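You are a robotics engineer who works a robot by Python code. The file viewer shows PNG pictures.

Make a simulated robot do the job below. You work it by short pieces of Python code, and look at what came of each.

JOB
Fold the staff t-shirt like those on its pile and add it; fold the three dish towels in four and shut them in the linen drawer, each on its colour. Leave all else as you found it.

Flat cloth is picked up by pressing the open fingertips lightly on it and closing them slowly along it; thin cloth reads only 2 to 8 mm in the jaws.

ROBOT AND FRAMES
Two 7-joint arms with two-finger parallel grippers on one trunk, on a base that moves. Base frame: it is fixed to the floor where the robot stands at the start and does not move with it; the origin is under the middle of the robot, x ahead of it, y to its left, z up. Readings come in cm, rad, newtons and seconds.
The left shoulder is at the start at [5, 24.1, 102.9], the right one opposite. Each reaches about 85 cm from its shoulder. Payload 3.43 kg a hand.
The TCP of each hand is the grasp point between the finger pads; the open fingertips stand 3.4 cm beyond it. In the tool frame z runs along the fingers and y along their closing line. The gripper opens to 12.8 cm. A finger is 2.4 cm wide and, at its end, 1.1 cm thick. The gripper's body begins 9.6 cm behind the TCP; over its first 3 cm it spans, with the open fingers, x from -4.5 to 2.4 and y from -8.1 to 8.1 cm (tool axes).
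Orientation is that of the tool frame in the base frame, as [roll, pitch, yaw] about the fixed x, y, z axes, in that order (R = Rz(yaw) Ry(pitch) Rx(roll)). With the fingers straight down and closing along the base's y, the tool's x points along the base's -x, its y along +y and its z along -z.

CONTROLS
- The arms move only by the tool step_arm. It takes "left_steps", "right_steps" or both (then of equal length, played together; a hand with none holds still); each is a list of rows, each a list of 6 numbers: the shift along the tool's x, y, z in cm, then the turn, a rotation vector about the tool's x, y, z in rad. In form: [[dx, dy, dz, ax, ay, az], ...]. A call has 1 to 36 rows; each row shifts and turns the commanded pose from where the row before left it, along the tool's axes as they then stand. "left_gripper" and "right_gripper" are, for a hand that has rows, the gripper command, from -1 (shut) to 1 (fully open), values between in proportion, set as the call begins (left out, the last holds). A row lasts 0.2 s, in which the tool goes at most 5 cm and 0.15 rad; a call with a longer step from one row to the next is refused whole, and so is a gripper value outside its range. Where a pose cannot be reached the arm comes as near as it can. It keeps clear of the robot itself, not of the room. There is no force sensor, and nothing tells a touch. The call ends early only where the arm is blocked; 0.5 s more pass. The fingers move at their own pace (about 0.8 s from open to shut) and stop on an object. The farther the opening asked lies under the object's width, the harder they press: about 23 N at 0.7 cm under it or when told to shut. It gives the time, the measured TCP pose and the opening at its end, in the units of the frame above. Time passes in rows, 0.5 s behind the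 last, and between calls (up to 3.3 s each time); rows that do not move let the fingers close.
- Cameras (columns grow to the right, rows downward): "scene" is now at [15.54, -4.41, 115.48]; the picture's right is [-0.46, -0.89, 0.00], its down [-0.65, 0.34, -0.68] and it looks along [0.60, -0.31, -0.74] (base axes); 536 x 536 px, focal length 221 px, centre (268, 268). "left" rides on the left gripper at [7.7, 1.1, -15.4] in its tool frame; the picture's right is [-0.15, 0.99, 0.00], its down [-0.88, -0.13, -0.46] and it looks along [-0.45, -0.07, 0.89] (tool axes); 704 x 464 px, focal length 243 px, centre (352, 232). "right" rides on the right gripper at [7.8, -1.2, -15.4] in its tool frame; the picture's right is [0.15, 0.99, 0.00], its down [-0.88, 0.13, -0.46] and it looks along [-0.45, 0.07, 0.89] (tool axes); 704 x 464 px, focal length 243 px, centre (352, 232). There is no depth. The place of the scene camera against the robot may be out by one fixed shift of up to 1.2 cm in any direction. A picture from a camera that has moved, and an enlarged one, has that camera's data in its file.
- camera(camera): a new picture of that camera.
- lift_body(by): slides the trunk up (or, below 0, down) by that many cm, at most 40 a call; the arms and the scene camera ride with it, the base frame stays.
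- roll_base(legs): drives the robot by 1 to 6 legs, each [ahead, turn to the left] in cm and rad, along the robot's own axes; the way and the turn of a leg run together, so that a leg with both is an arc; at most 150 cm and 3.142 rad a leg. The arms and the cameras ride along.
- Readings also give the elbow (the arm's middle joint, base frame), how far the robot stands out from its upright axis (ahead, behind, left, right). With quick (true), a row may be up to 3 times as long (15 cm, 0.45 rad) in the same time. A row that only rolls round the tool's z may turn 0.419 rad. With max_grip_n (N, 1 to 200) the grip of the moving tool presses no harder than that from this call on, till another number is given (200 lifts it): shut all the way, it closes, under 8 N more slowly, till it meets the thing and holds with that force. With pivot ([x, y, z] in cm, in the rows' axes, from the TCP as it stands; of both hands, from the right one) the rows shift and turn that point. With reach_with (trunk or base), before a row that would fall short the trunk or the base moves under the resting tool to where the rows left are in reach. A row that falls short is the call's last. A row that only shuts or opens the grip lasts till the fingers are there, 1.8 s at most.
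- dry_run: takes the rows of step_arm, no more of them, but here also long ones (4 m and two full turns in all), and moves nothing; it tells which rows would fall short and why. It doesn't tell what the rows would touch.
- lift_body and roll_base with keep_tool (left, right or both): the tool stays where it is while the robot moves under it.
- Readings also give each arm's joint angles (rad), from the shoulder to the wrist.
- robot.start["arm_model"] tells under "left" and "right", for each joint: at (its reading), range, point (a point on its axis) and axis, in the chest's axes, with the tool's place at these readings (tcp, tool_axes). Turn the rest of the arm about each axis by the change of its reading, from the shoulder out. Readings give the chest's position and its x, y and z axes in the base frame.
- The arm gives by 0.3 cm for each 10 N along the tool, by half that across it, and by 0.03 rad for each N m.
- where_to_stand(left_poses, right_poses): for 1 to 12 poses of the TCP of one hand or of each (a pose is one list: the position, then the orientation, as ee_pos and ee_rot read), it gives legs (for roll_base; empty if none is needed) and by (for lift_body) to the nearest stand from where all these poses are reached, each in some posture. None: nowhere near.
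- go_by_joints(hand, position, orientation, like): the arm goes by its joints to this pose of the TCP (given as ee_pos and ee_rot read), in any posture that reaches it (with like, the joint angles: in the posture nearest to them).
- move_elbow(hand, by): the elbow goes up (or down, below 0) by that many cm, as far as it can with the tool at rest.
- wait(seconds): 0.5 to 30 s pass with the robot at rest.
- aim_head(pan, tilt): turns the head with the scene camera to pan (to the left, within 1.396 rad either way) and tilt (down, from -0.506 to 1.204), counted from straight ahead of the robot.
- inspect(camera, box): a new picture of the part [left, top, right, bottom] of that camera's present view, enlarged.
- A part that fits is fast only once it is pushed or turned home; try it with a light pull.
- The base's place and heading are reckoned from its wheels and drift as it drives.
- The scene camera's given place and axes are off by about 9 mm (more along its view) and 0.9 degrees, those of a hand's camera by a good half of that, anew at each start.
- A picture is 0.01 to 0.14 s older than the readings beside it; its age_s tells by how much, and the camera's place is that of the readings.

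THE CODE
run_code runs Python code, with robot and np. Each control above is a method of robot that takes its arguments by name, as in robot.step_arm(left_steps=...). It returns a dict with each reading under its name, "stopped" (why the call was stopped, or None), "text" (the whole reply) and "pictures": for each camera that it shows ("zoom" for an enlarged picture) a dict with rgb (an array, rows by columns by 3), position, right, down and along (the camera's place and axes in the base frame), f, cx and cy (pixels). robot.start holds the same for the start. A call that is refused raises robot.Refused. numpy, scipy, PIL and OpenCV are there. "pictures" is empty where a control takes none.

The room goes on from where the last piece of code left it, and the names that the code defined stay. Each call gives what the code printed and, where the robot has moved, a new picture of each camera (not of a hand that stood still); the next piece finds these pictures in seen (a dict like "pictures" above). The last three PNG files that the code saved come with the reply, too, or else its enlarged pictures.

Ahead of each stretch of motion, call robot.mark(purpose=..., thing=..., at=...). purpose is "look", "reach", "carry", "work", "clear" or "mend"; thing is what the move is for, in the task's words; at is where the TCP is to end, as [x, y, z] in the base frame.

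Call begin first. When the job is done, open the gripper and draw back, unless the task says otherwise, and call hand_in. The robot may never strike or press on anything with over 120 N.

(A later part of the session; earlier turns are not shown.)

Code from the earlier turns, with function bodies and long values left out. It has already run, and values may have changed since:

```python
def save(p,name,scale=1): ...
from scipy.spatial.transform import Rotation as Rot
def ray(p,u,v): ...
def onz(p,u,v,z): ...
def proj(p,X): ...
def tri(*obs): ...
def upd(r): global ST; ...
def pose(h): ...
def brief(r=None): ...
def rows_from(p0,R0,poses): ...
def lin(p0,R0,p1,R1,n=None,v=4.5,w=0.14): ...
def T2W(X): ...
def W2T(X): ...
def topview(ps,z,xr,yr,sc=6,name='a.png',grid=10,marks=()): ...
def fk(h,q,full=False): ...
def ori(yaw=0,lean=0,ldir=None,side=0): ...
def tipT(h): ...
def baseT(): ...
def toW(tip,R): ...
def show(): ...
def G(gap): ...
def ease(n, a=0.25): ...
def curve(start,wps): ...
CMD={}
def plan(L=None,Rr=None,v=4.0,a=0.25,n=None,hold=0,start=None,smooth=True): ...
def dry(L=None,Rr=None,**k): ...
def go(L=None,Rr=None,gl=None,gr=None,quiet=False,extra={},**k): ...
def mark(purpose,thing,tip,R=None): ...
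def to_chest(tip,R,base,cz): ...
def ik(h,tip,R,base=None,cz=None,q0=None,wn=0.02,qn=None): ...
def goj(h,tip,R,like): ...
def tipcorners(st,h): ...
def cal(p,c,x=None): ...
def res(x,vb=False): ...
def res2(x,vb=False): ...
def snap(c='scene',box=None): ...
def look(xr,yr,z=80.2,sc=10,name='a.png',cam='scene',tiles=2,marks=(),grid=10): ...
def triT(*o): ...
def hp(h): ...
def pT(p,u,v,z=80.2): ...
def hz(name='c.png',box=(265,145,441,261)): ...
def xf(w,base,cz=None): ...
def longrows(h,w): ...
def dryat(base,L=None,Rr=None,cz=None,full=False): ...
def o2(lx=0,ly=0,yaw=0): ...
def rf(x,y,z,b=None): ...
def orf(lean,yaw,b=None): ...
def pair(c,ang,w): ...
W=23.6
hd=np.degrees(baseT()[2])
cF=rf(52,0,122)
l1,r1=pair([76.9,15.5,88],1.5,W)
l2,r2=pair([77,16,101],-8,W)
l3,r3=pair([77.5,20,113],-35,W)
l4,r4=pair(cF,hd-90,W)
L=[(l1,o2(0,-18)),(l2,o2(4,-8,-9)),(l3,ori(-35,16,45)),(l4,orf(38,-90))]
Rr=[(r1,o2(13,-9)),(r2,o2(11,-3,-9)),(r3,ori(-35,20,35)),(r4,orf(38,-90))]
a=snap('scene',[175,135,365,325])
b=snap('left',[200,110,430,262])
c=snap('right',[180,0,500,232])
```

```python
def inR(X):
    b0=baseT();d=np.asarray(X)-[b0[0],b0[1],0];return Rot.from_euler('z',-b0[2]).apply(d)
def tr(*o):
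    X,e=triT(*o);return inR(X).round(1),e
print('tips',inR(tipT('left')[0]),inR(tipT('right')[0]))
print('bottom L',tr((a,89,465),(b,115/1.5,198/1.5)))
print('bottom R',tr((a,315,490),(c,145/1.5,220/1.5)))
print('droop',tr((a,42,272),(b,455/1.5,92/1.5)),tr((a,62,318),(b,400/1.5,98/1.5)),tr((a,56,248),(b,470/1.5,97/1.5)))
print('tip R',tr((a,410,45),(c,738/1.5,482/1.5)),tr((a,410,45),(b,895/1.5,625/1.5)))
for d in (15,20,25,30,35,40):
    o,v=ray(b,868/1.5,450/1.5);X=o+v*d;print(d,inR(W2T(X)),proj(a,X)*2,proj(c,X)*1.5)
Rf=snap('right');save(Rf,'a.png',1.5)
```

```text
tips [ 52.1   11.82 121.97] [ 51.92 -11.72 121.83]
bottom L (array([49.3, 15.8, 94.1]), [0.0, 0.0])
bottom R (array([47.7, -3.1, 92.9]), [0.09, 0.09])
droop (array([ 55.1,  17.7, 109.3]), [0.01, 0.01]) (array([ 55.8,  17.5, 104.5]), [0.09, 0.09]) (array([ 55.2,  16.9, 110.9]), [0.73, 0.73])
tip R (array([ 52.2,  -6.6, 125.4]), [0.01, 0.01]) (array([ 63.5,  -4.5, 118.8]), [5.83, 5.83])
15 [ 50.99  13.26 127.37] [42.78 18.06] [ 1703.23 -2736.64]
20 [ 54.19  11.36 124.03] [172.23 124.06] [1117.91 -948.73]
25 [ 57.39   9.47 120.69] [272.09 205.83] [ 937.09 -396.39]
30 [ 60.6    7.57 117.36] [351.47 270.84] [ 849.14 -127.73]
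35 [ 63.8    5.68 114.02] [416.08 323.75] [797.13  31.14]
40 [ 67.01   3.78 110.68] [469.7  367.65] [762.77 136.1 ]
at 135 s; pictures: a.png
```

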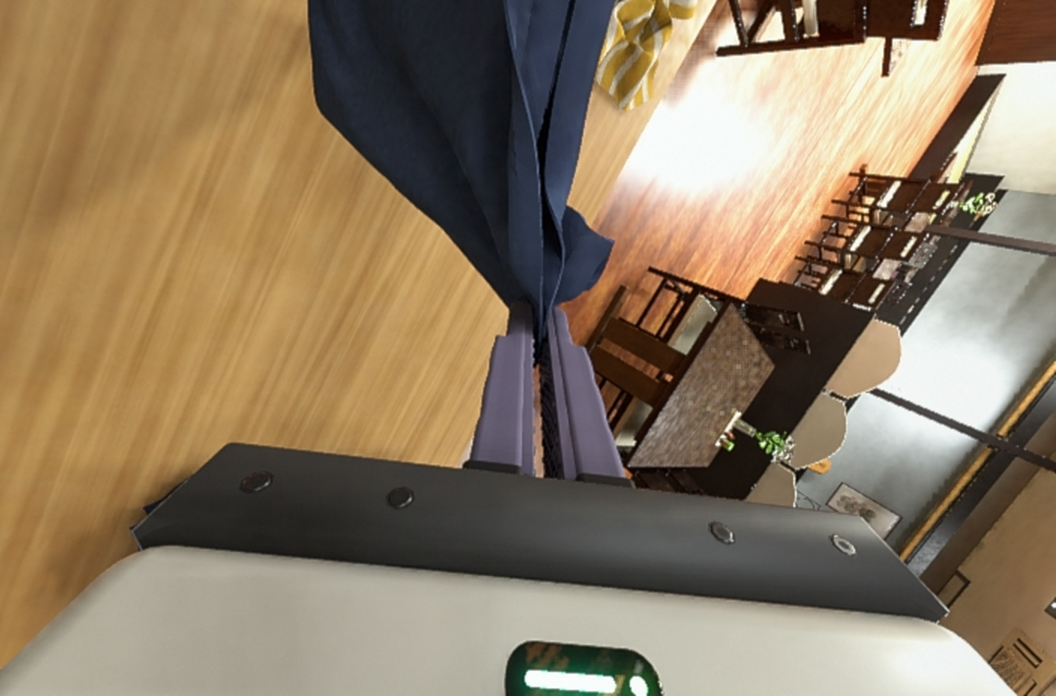

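```python
base=(0.9,-14.3,0);Yc=-11
oo=lambda ln:o2(ln,0,-90)
path=[([53,0,122],38),([72,0,117],58),([84,0,109],68),([76,0,104],66),([62,0,93],66),([53.5,0,83],68)]
L=[([p[0],Yc+11.8,p[2]],oo(l)) for p,l in path];Rr=[([p[0],Yc-11.8,p[2]],oo(l)) for p,l in path]
print(dryat(base,L,Rr))
L+=[([53.5,Yc+11.8,80.5],oo(85))];Rr+=[([53.5,Yc-11.8,80.5],oo(85))]
print(dryat(base,L,Rr))
```

```text
every row is in reach
right : row 7 (row 7: joint 7 at its end ; short by 1.2 cm and 0.105 rad; another posture of the arm reaches the last pose; with reach_with the robot
at 135 s; pictures: scene
```

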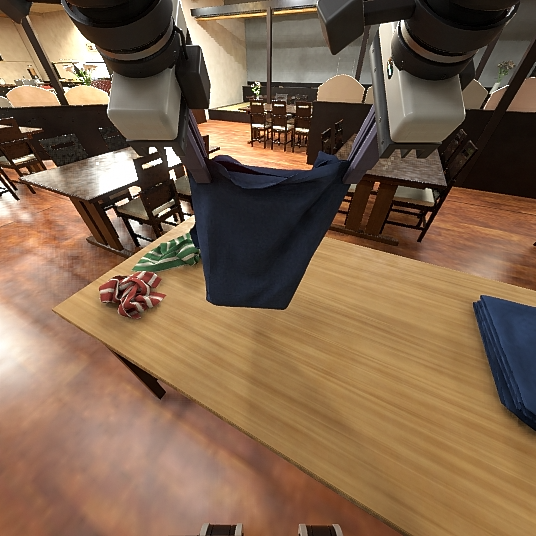

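```python
mark('mend','staff t-shirt',[84,-3,110],oo(68))
r=upd(robot.roll_base(legs=[[-34,0],[0,-float(baseT()[2])]]));show()
Yc=-15
path=[([72,0,117],58),([85,0,110.5],68)]
L=[([p[0],Yc+11.8,p[2]],oo(l)) for p,l in path];Rr=[([p[0],Yc-11.8,p[2]],oo(l)) for p,l in path]
if not r['stopped'] and dry(L,Rr,v=3):
    go(L,Rr,v=3)
    a=snap('scene',[190,140,350,300]);save(a,'a.png',2)
```

```text
t 138.5 stopped None baseT [  2.02 -13.7    0.  ] chest z 120.88
  left tip [ 53.89  -1.94 122.04] z [ 0.61  0.   -0.79] x [-0.  1.  0.] gap 0.69 elb [ 30.  25. 135.] q [ 2.11  0.57 -1.45  1.85  1.48 -1.65 -0.31]
  right tip [ 53.78 -25.39 121.78] z [ 0.62  0.   -0.79] x [-0.  1.  0.] gap 0.58 elb [ 32. -53. 131.] q [ 1.93  0.57 -1.24  1.87  1.37 -1.8   2.81]
13 rows: every row is in reach
 err left [-0.02 -0.17 -0.19] 0.4 deg
 err right [-0.2  -0.35 -0.09] 0.4 deg
t 141.9 stopped None baseT [  2.02 -13.71   0.  ] chest z 120.77
  left tip [ 84.98  -3.37 110.31] z [ 0.93 -0.01 -0.38] x [0.01 1.   0.  ] gap 0.69 elb [ 37.  16. 123.] q [ 1.65  0.25 -1.74  1.03  0.6  -0.8  -0.27]
  right tip [ 84.8  -27.15 110.41] z [ 0.93 -0.01 -0.38] x [ 0.01  1.   -0.  ] gap 0.54 elb [ 37. -46. 120.] q [ 1.52  0.34 -1.48  1.1   0.48 -0.86  2.72]
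at 142 s; pictures: scene, right, left, a.png
```

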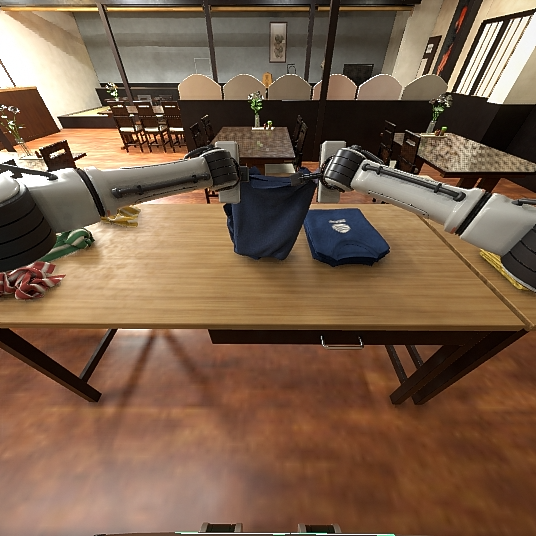

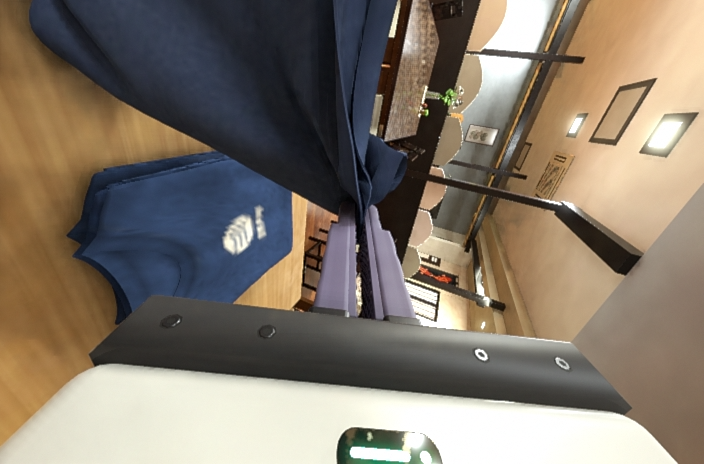

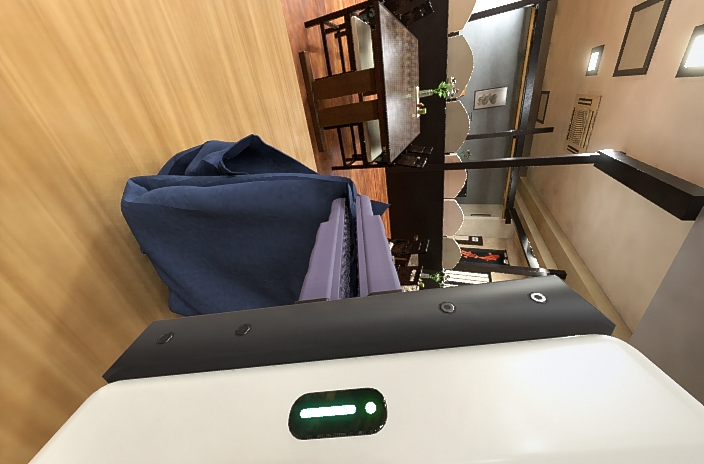

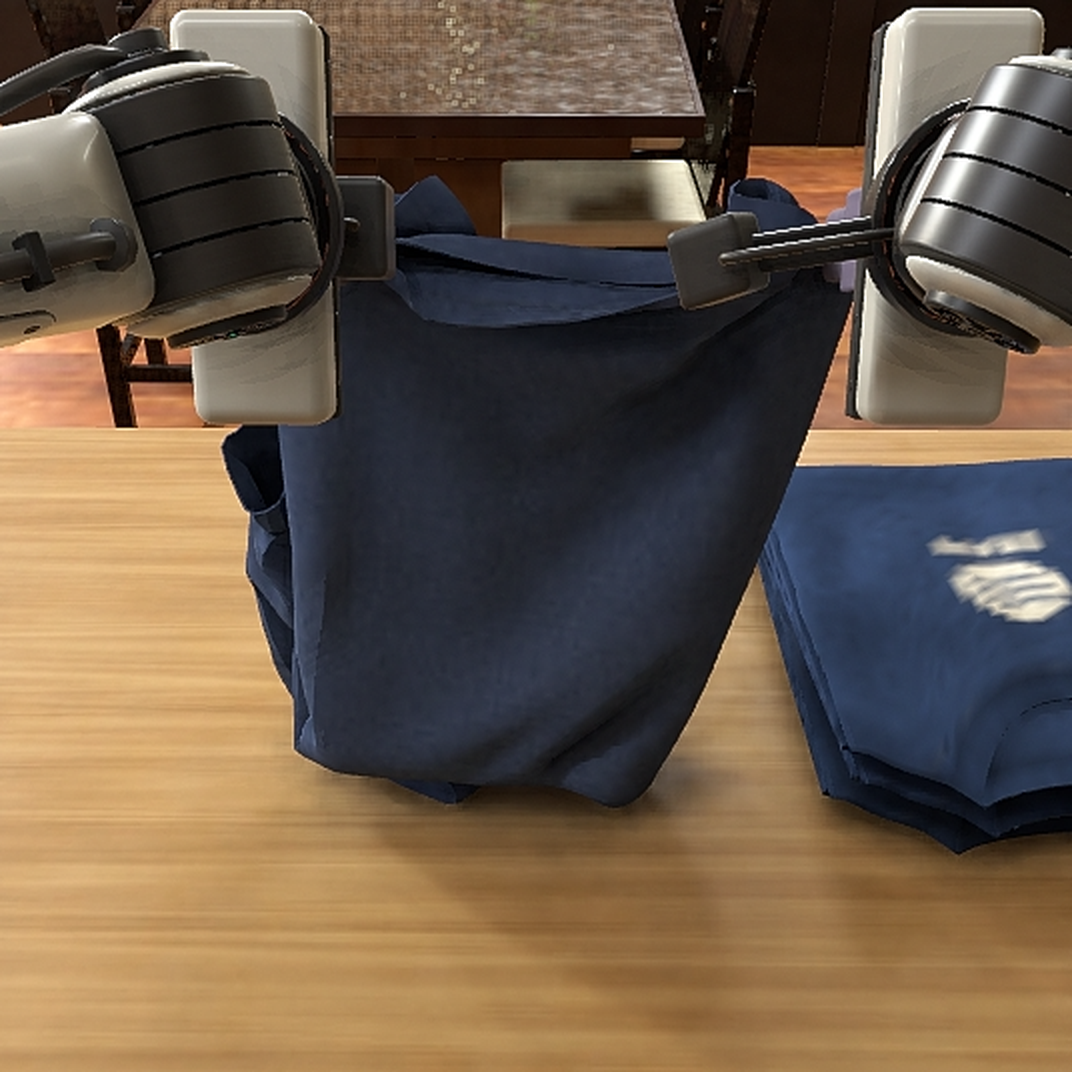

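```python
path=[([77,-14,104.5],66),([63,-11.5,93],66),([53,-10,83],66)]
L=[([p[0],p[1]+11.9,p[2]],oo(l)) for p,l in path];Rr=[([p[0],p[1]-11.9,p[2]],oo(l)) for p,l in path]
if dry(L,Rr,v=2.5):
    mark('mend','staff t-shirt',L[-1][0],oo(66))
    go(L,Rr,v=2.5)
    _=look((42,112),(-40,30),z=81.5,sc=13)
    sA=snap('scene',[200,220,330,350]);save(sA,'b.png',2)
```

```text
20 rows: every row is in reach
 err left [ 0.2  -0.19 -0.02] 0.7 deg
 err right [0.18 0.09 0.16] 0.7 deg
t 146.6 stopped None baseT [  2.02 -13.71   0.  ] chest z 120.74
  left tip [53.2   1.71 82.98] z [ 0.92  0.01 -0.4 ] x [-0.01  1.    0.  ] gap 0.66 elb [ 29.  28. 108.] q [ 1.1   0.65 -2.07  2.02 -0.35 -1.47  0.46]
  right tip [ 53.18 -21.81  83.16] z [ 0.92  0.01 -0.4 ] x [-0.01  1.    0.01] gap 0.54 elb [ 11. -46.  91.] q [ 0.09  0.33 -0.9   1.93 -0.73 -1.09  2.72]
at 147 s; pictures: scene, right, left, a.png, b.png
```

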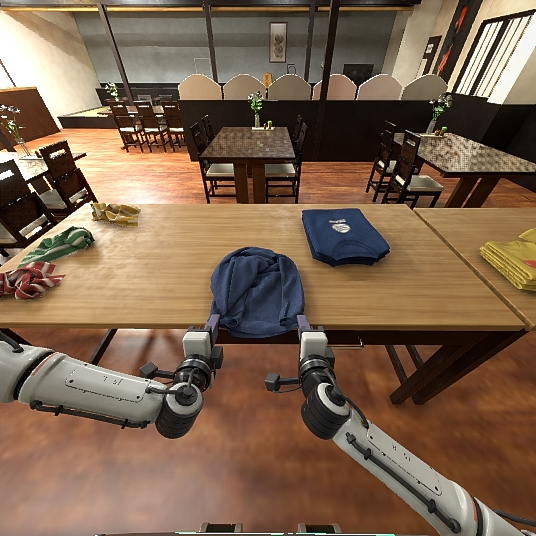

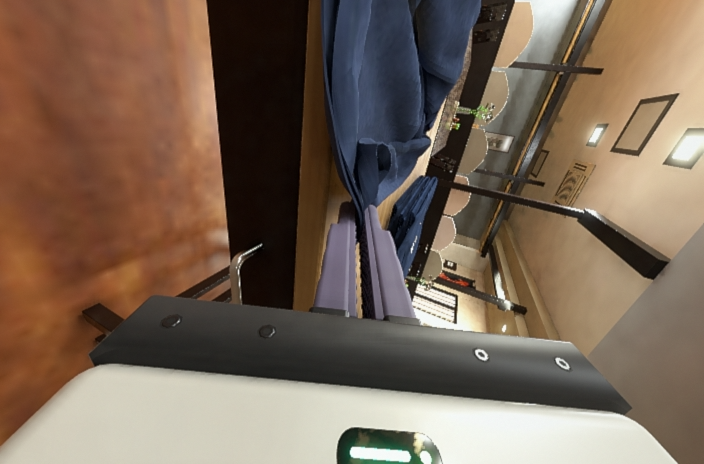

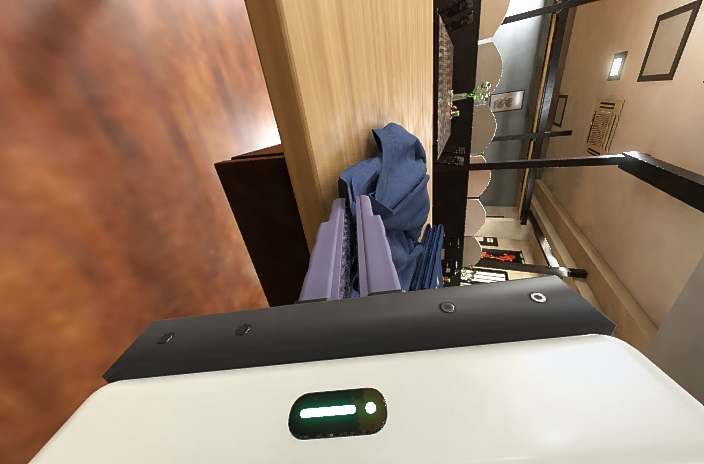

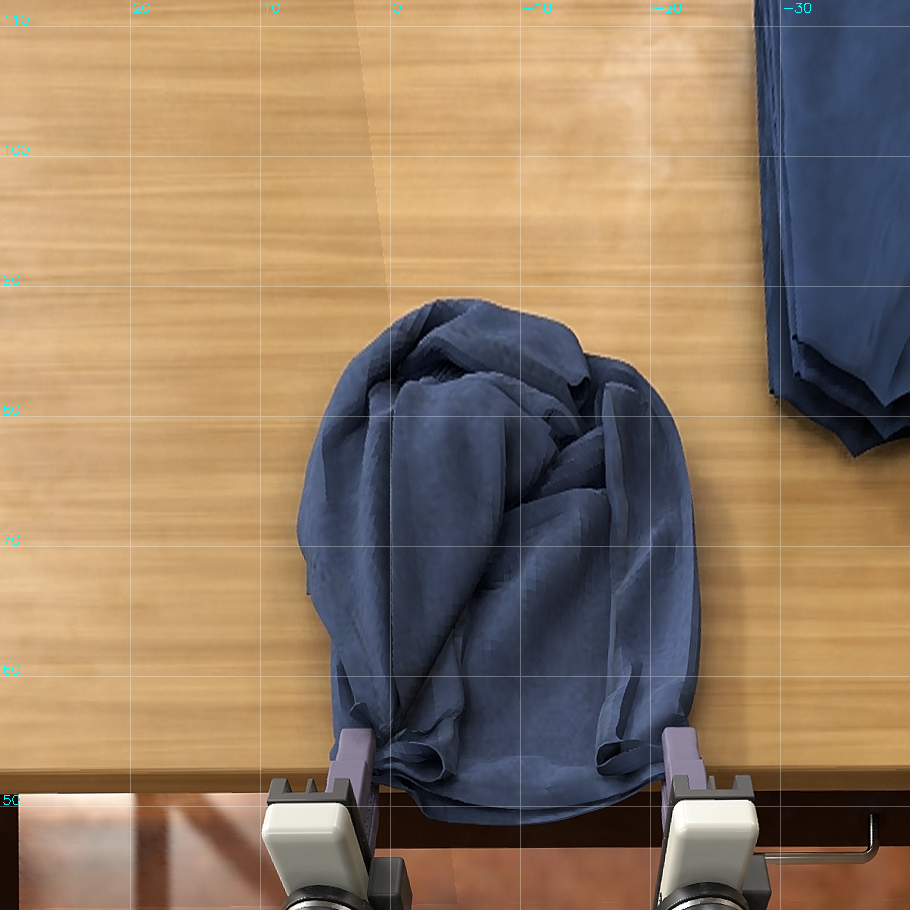

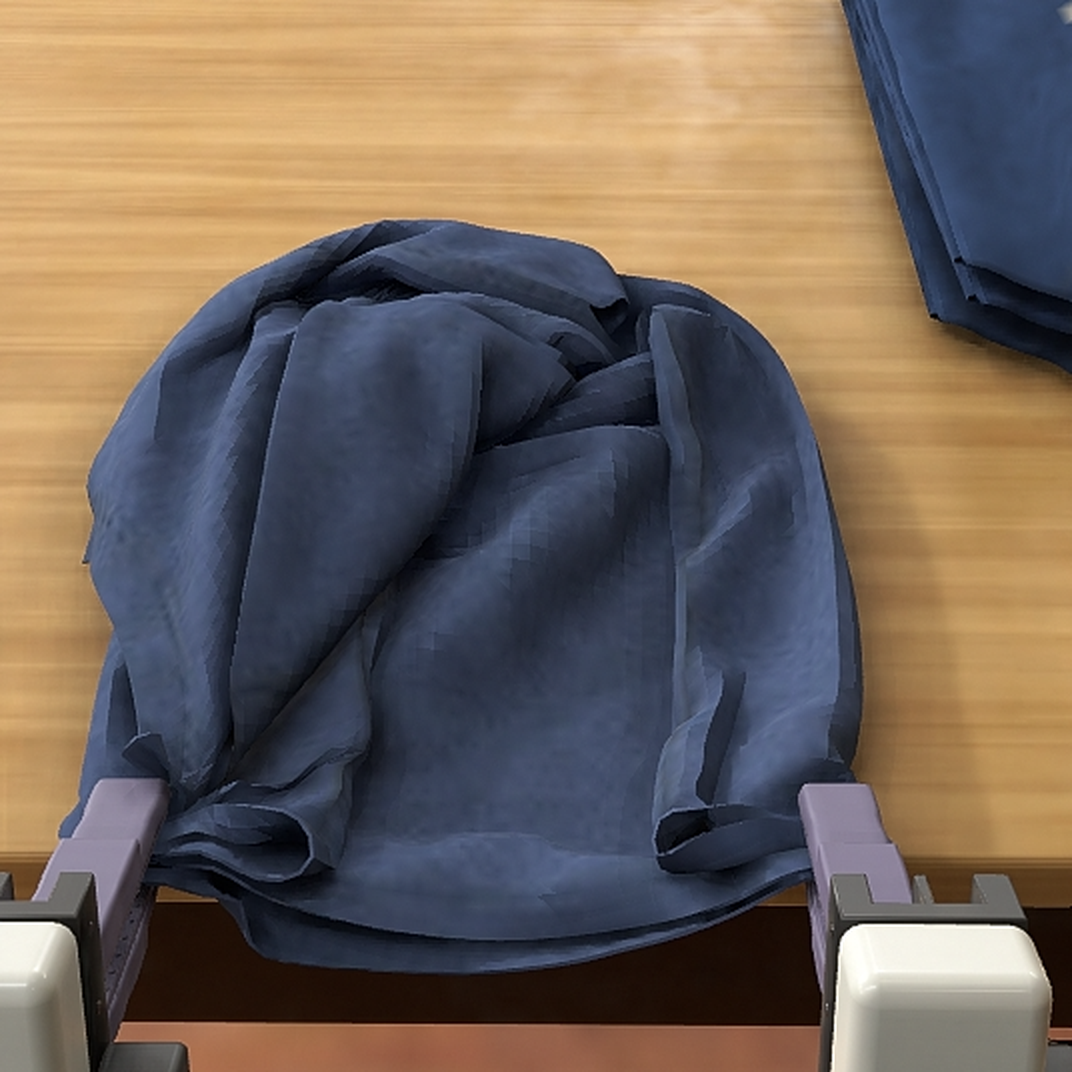

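```python
mark('mend','staff t-shirt',[52,8,100])
upd(robot.step_arm(left_steps=[[0]*6]*2,right_steps=[[0]*6]*2,left_gripper=G(3.5),right_gripper=G(3.5)))
L=[([48,2,84.5],oo(62)),([46,6,92],o2(35,0,-60)),([48,14,100],o2(5,0,-20))];Rr=[([48,-22,84.5],oo(62)),([46,-27,92],o2(35,0,-55)),([46,-32,100],o2(5,0,0))]
if dry(L,Rr):
    go(L,Rr)
    r=upd(robot.roll_base(legs=[[22,0]]));upd(robot.aim_head(pan=0.0,tilt=0.95));show()
    _=look((42,112),(-40,30),z=81.5,sc=13)
```

```text
18 rows: every row is in reach
 err left [-0.21  0.06  0.08] 0.2 deg
 err right [-0.02  0.01 -0.15] 0.3 deg
t 152.2 stopped None baseT [  2.02 -13.71   0.  ] chest z 120.79
  left tip [ 47.79  14.06 100.08] z [ 0.09 -0.   -1.  ] x [-0.94  0.34 -0.08] gap 3.45 elb [ 26.  35. 121.] q [ 1.55  0.99 -1.34  1.87  1.55 -1.72  0.52]
  right tip [ 45.98 -31.99  99.85] z [ 0.09 -0.   -1.  ] x [-1.   -0.   -0.09] gap 3.54 elb [ 31. -56. 113.] q [ 1.21  0.67 -0.92  1.94  1.35 -2.02  1.11]
t 154.8 stopped None baseT [ 23.67 -13.59   0.  ] chest z 120.97
  left tip [ 69.72  14.09 100.18] z [ 0.09  0.   -1.  ] x [-0.94  0.34 -0.08] gap 3.45 elb [ 47.  36. 121.] q [ 1.55  0.99 -1.34  1.87  1.55 -1.72  0.52]
  right tip [ 67.86 -31.89  99.85] z [ 0.09 -0.   -1.  ] x [-1.   -0.   -0.09] gap 3.54 elb [ 53. -55. 113.] q [ 1.21  0.67 -0.92  1.95  1.35 -2.02  1.12]
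at 155 s; pictures: scene, right, left, a.png
```

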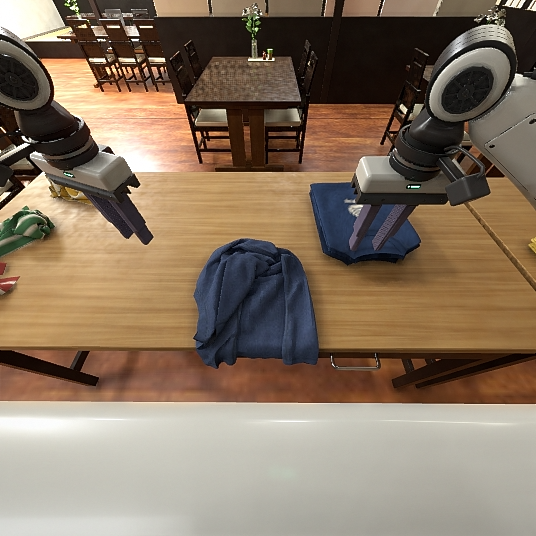

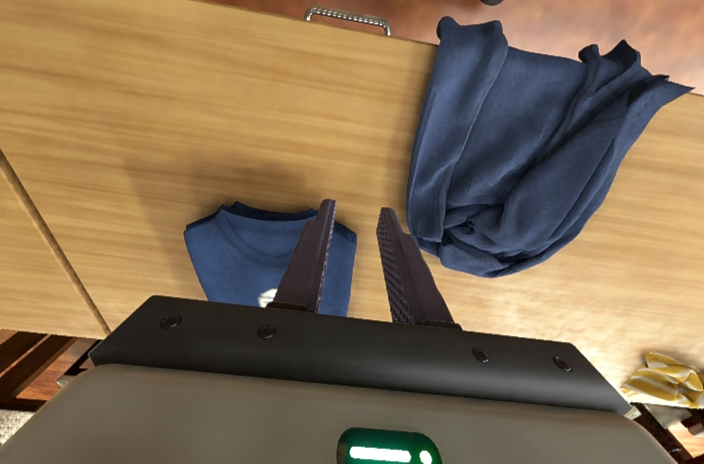

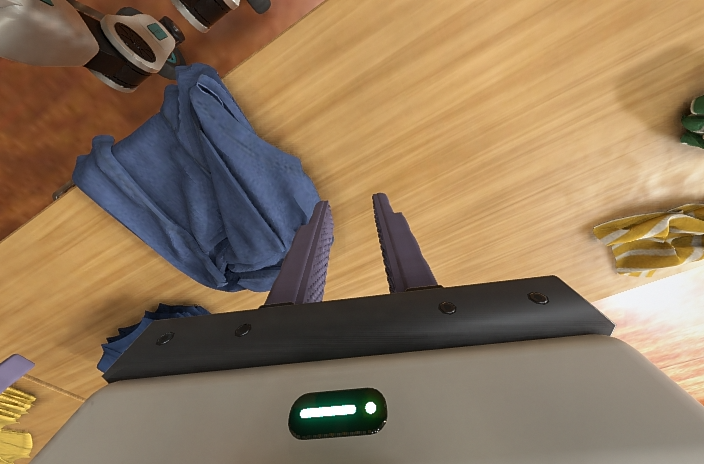

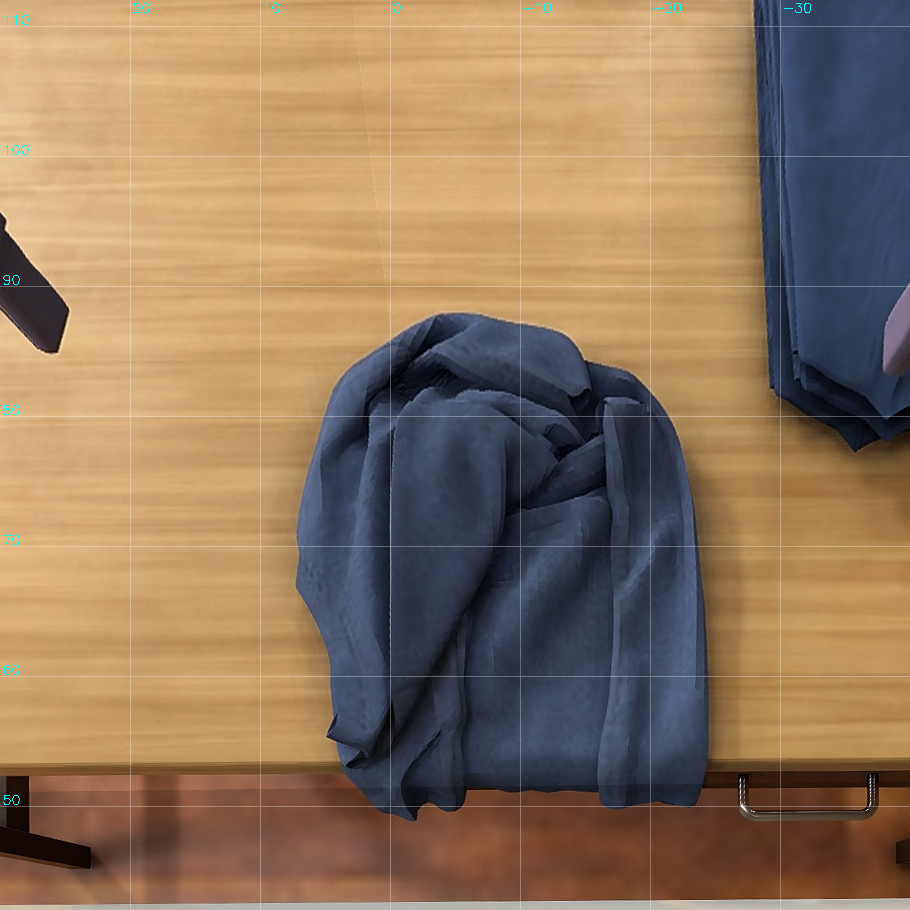

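```python
sA=snap('scene',[185,232,325,372]);lA=snap('left',[60,50,420,300]);rA=snap('right',[380,10,704,290]);save(sA,'a.png',2);save(lA,'b.png',1.7);save(rA,'c.png',1.7)
print(lA['rgb'].shape,rA['rgb'].shape)
```

```text
(464, 704, 3) (464, 704, 3)
at 155 s; pictures: a.png, b.png, c.png
```

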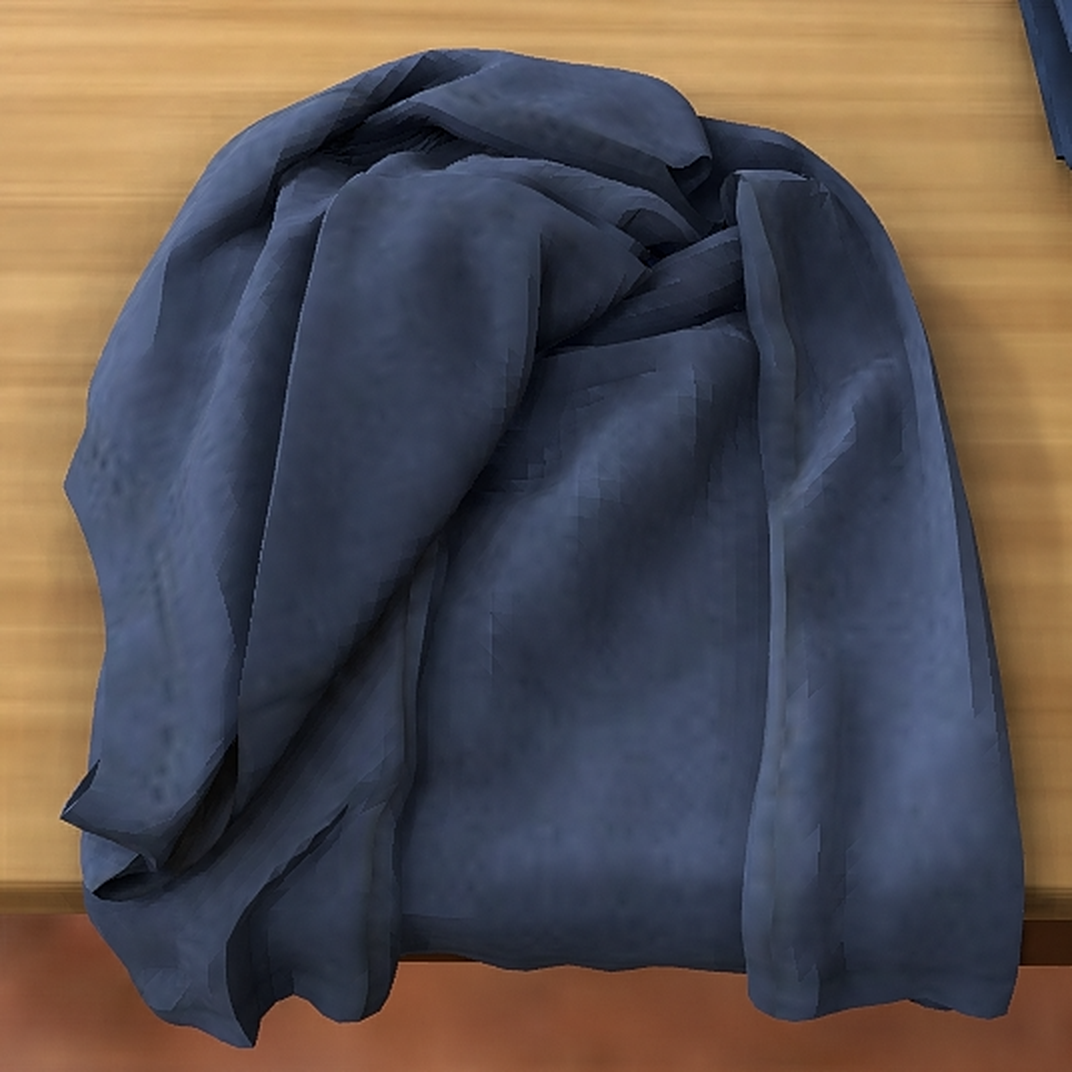

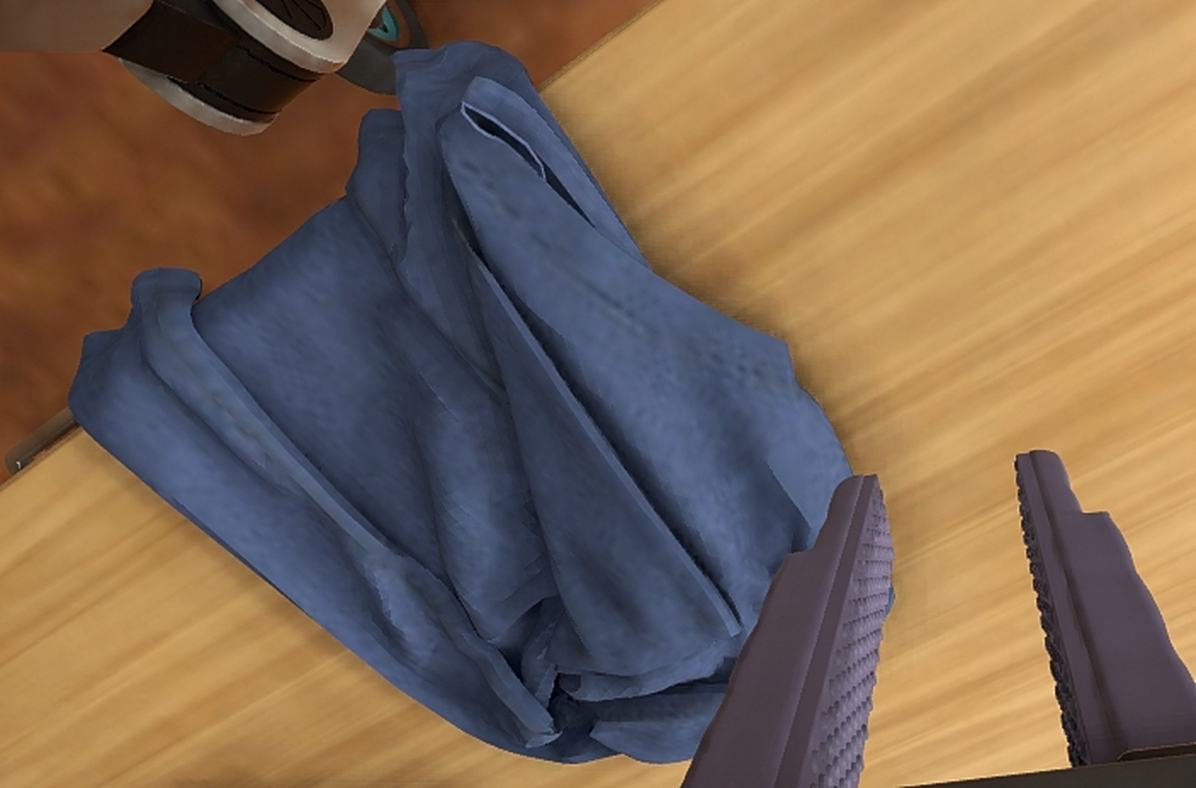

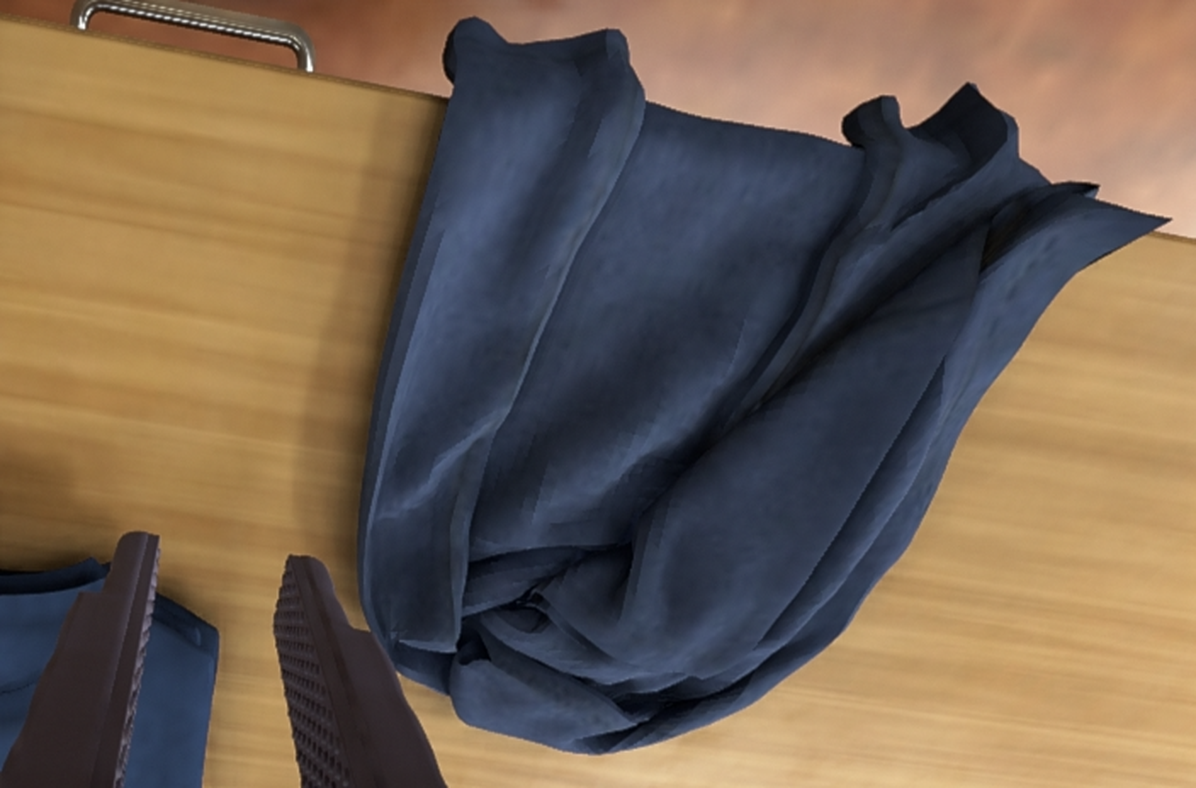

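```python
k=1/1.7
print('collar tip near',triT((sA,31,410),(lA,545*k,178*k),(rA,1172*k,219*k)))
print('collar tip far',triT((sA,32,243),(lA,787*k,343*k)))
print('corner',triT((sA,47,447),(rA,1097*k,186*k)))
print('corner b',triT((sA,80,434),(lA,462*k,104*k)))
print('sleeve kink',triT((sA,166,99),(lA,738*k,632*k)))
print('far sleeve end',triT((sA,336,85),(lA,592*k,735*k),(rA,462*k,660*k)))
print('ridge start',triT((sA,82,131),(lA,808*k,520*k)))
print('hem flap',triT((sA,124,523),(rA,970*k,84*k)))
```

```text
collar tip near (array([55.15,  3.87, 84.53]), [0.82, 1.88, 1.18])
collar tip far (array([67.14,  7.35, 81.23]), [0.08, 0.08])
corner (array([52.98,  3.29, 82.  ]), [0.05, 0.05])
corner b (array([53.45,  1.58, 82.12]), [0.3, 0.3])
sleeve kink (array([76.88, -1.67, 85.94]), [0.5, 0.5])
far sleeve end (array([ 80.15, -14.73,  83.44]), [0.94, 0.53, 0.59])
ridge start (array([74.17,  4.31, 84.86]), [0.02, 0.02])
hem flap (array([49.72, -0.99, 77.78]), [0.02, 0.02])
at 155 s; pictures: none, as the robot has not moved
```

```python
mark('mend','staff t-shirt',[79,3,90])
r=upd(robot.roll_base(legs=[[0,0.35]]));show()
lB=snap('left',[60,130,330,308]);rB=snap('right',[300,10,640,234]);sB=snap('scene',[240,220,400,380])
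save(lB,'a.png',1.7);save(rB,'b.png',1.7);save(sB,'c.png',2)
```

```text
t 156.6 stopped None baseT [ 23.94 -13.51   0.37] chest z 120.97
  left tip [ 56.96  28.57 100.13] z [ 0.08  0.03 -1.  ] x [-1.   -0.01 -0.08] gap 3.45 elb [ 28.  41. 121.] q [ 1.55  0.99 -1.34  1.87  1.55 -1.72  0.52]
  right tip [ 71.41 -15.12  99.96] z [ 0.09  0.03 -1.  ] x [-0.93 -0.35 -0.09] gap 3.54 elb [ 66. -42. 113.] q [ 1.21  0.67 -0.92  1.95  1.35 -2.02  1.12]
at 157 s; pictures: scene, right, left, a.png, b.png, c.png
```

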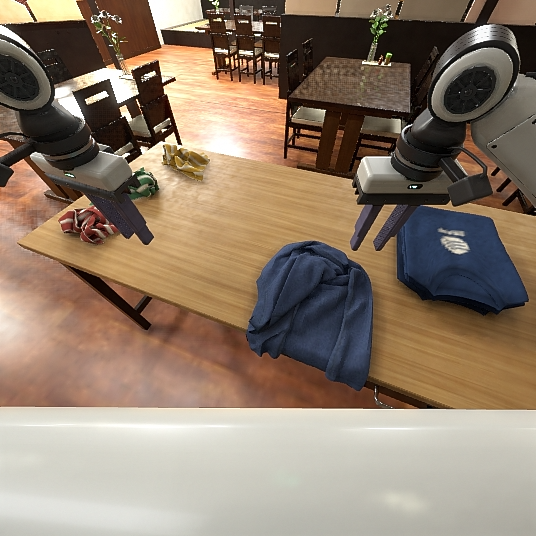

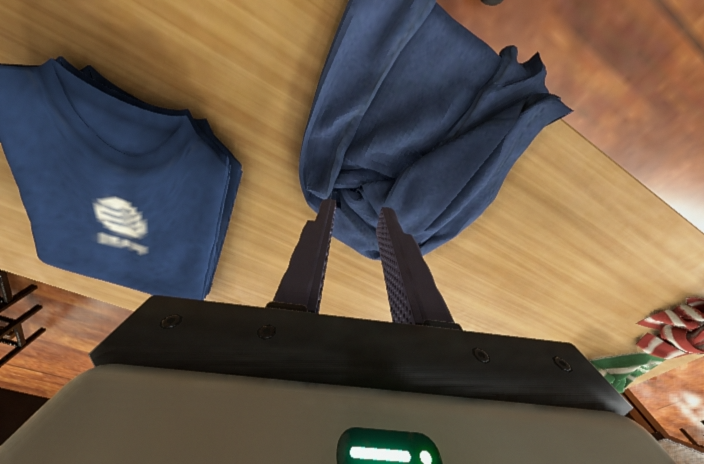

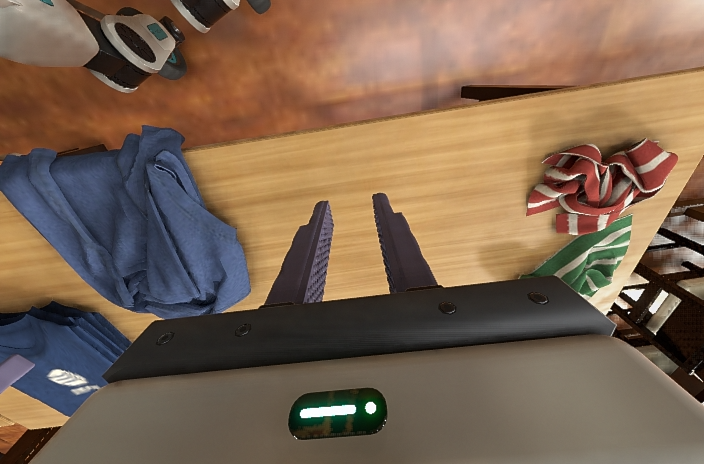

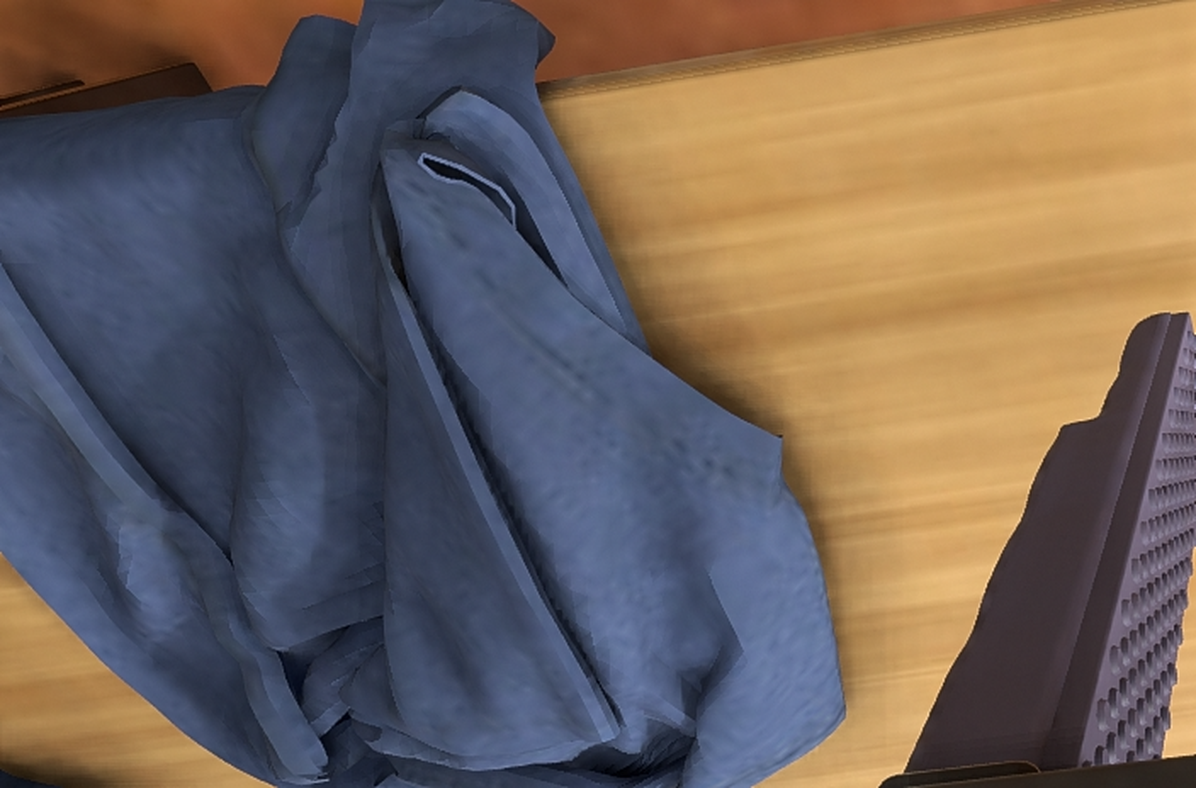

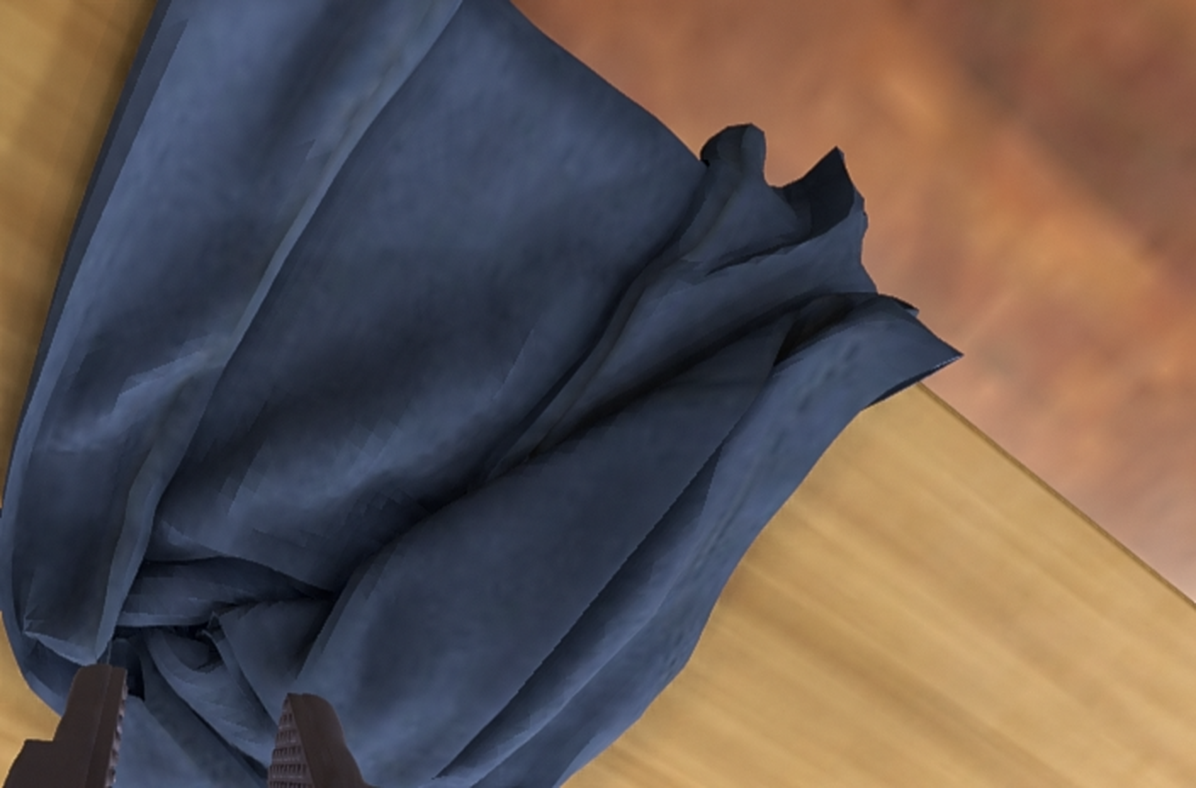

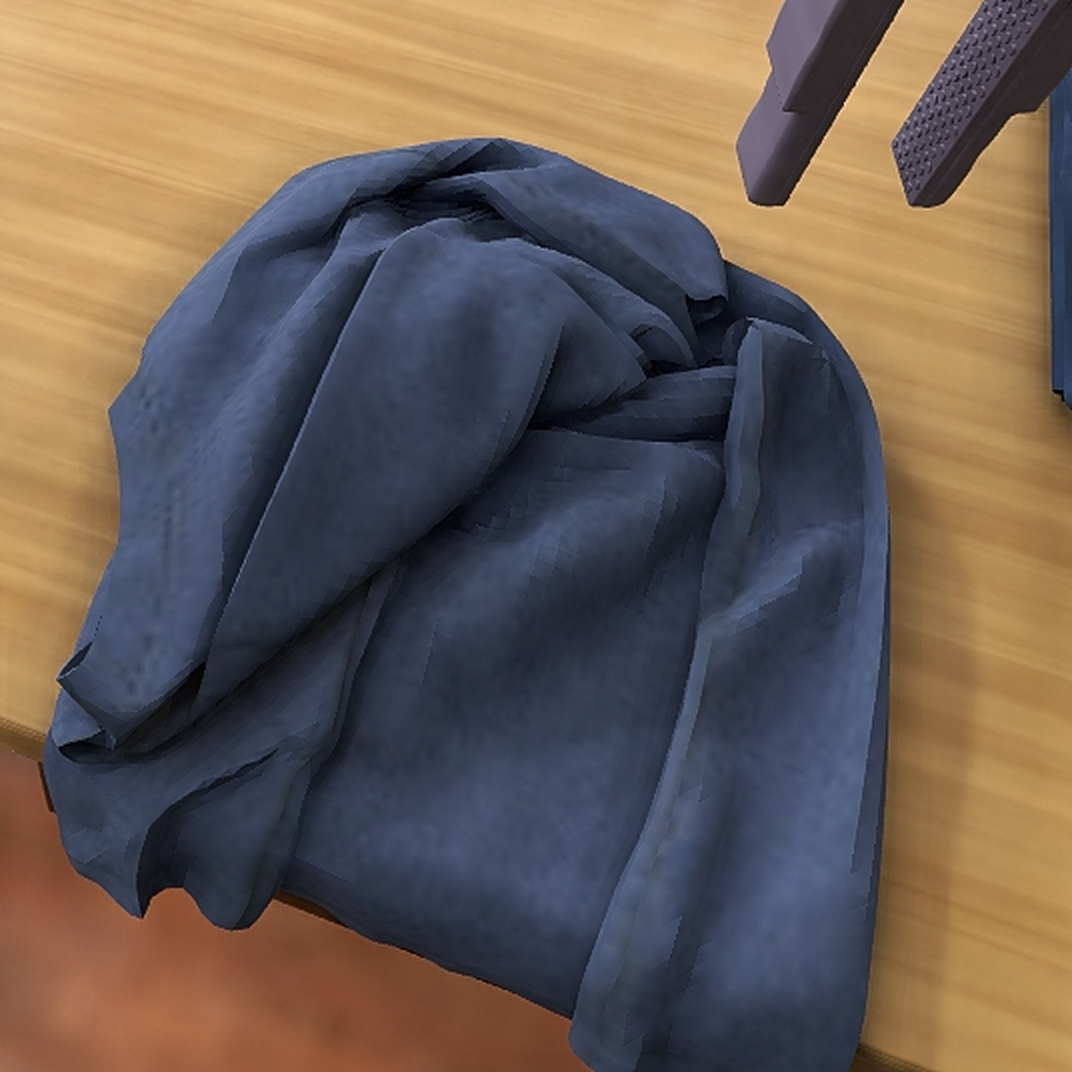

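```python
for uv in[(783,490),(812,540),(830,620),(844,712),(800,750),(745,785)]: print(uv,pT(lB,uv[0]*k,uv[1]*k,80.2))
print('hem half left edge',[pT(lB,u*k,v*k,80.6) for u,v in[(540,100),(590,210),(650,352)]])
print('collar tip near',triT((sA,31,410),(lB,424*k,157*k),(rB,962*k,355*k),(sB,28,340)))
print('corner',triT((sA,47,447),(lB,460*k,88*k),(rB,916*k,310*k),(sB,29,374)))
print('kink',triT((sA,80,434),(lB,383*k,152*k),(sB,56,374)))
print('far tip',triT((sA,32,243),(lB,782*k,437*k),(sB,54,205)))
print('ridge',triT((lB,742*k,655*k),(sA,82,131),(sB,121,128)))
a=snap('left',[130,135,220,195]);save(a,'a.png',1.5);a2=snap('scene',[240,310,300,370]);save(a2,'b.png',1.6)
```

```text
(783, 490) [70.03  6.21 80.2 ]
(812, 540) [72.65  6.45 80.2 ]
(830, 620) [76.99  5.64 80.2 ]
(844, 712) [82.49  4.29 80.2 ]
(800, 750) [84.54  1.37 80.2 ]
(745, 785) [86.38 -2.14 80.2 ]
hem half left edge [array([53.76,  4.46, 80.6 ]), array([57.54,  4.32, 80.6 ]), array([63.07,  3.94, 80.6 ])]
collar tip near (array([54.  ,  3.57, 85.59]), [0.14, 0.11, 0.13, 0.04])
corner (array([52.84,  3.28, 82.31]), [0.11, 0.05, 0.11, 0.02])
kink (array([53.52,  1.11, 83.51]), [0.26, 0.62, 0.4])
far tip (array([67.24,  7.55, 80.94]), [0.05, 0.02, 0.06])
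ridge (array([74.48,  4.38, 84.61]), [0.26, 0.13, 0.16])
at 157 s; pictures: a.png, b.png
```

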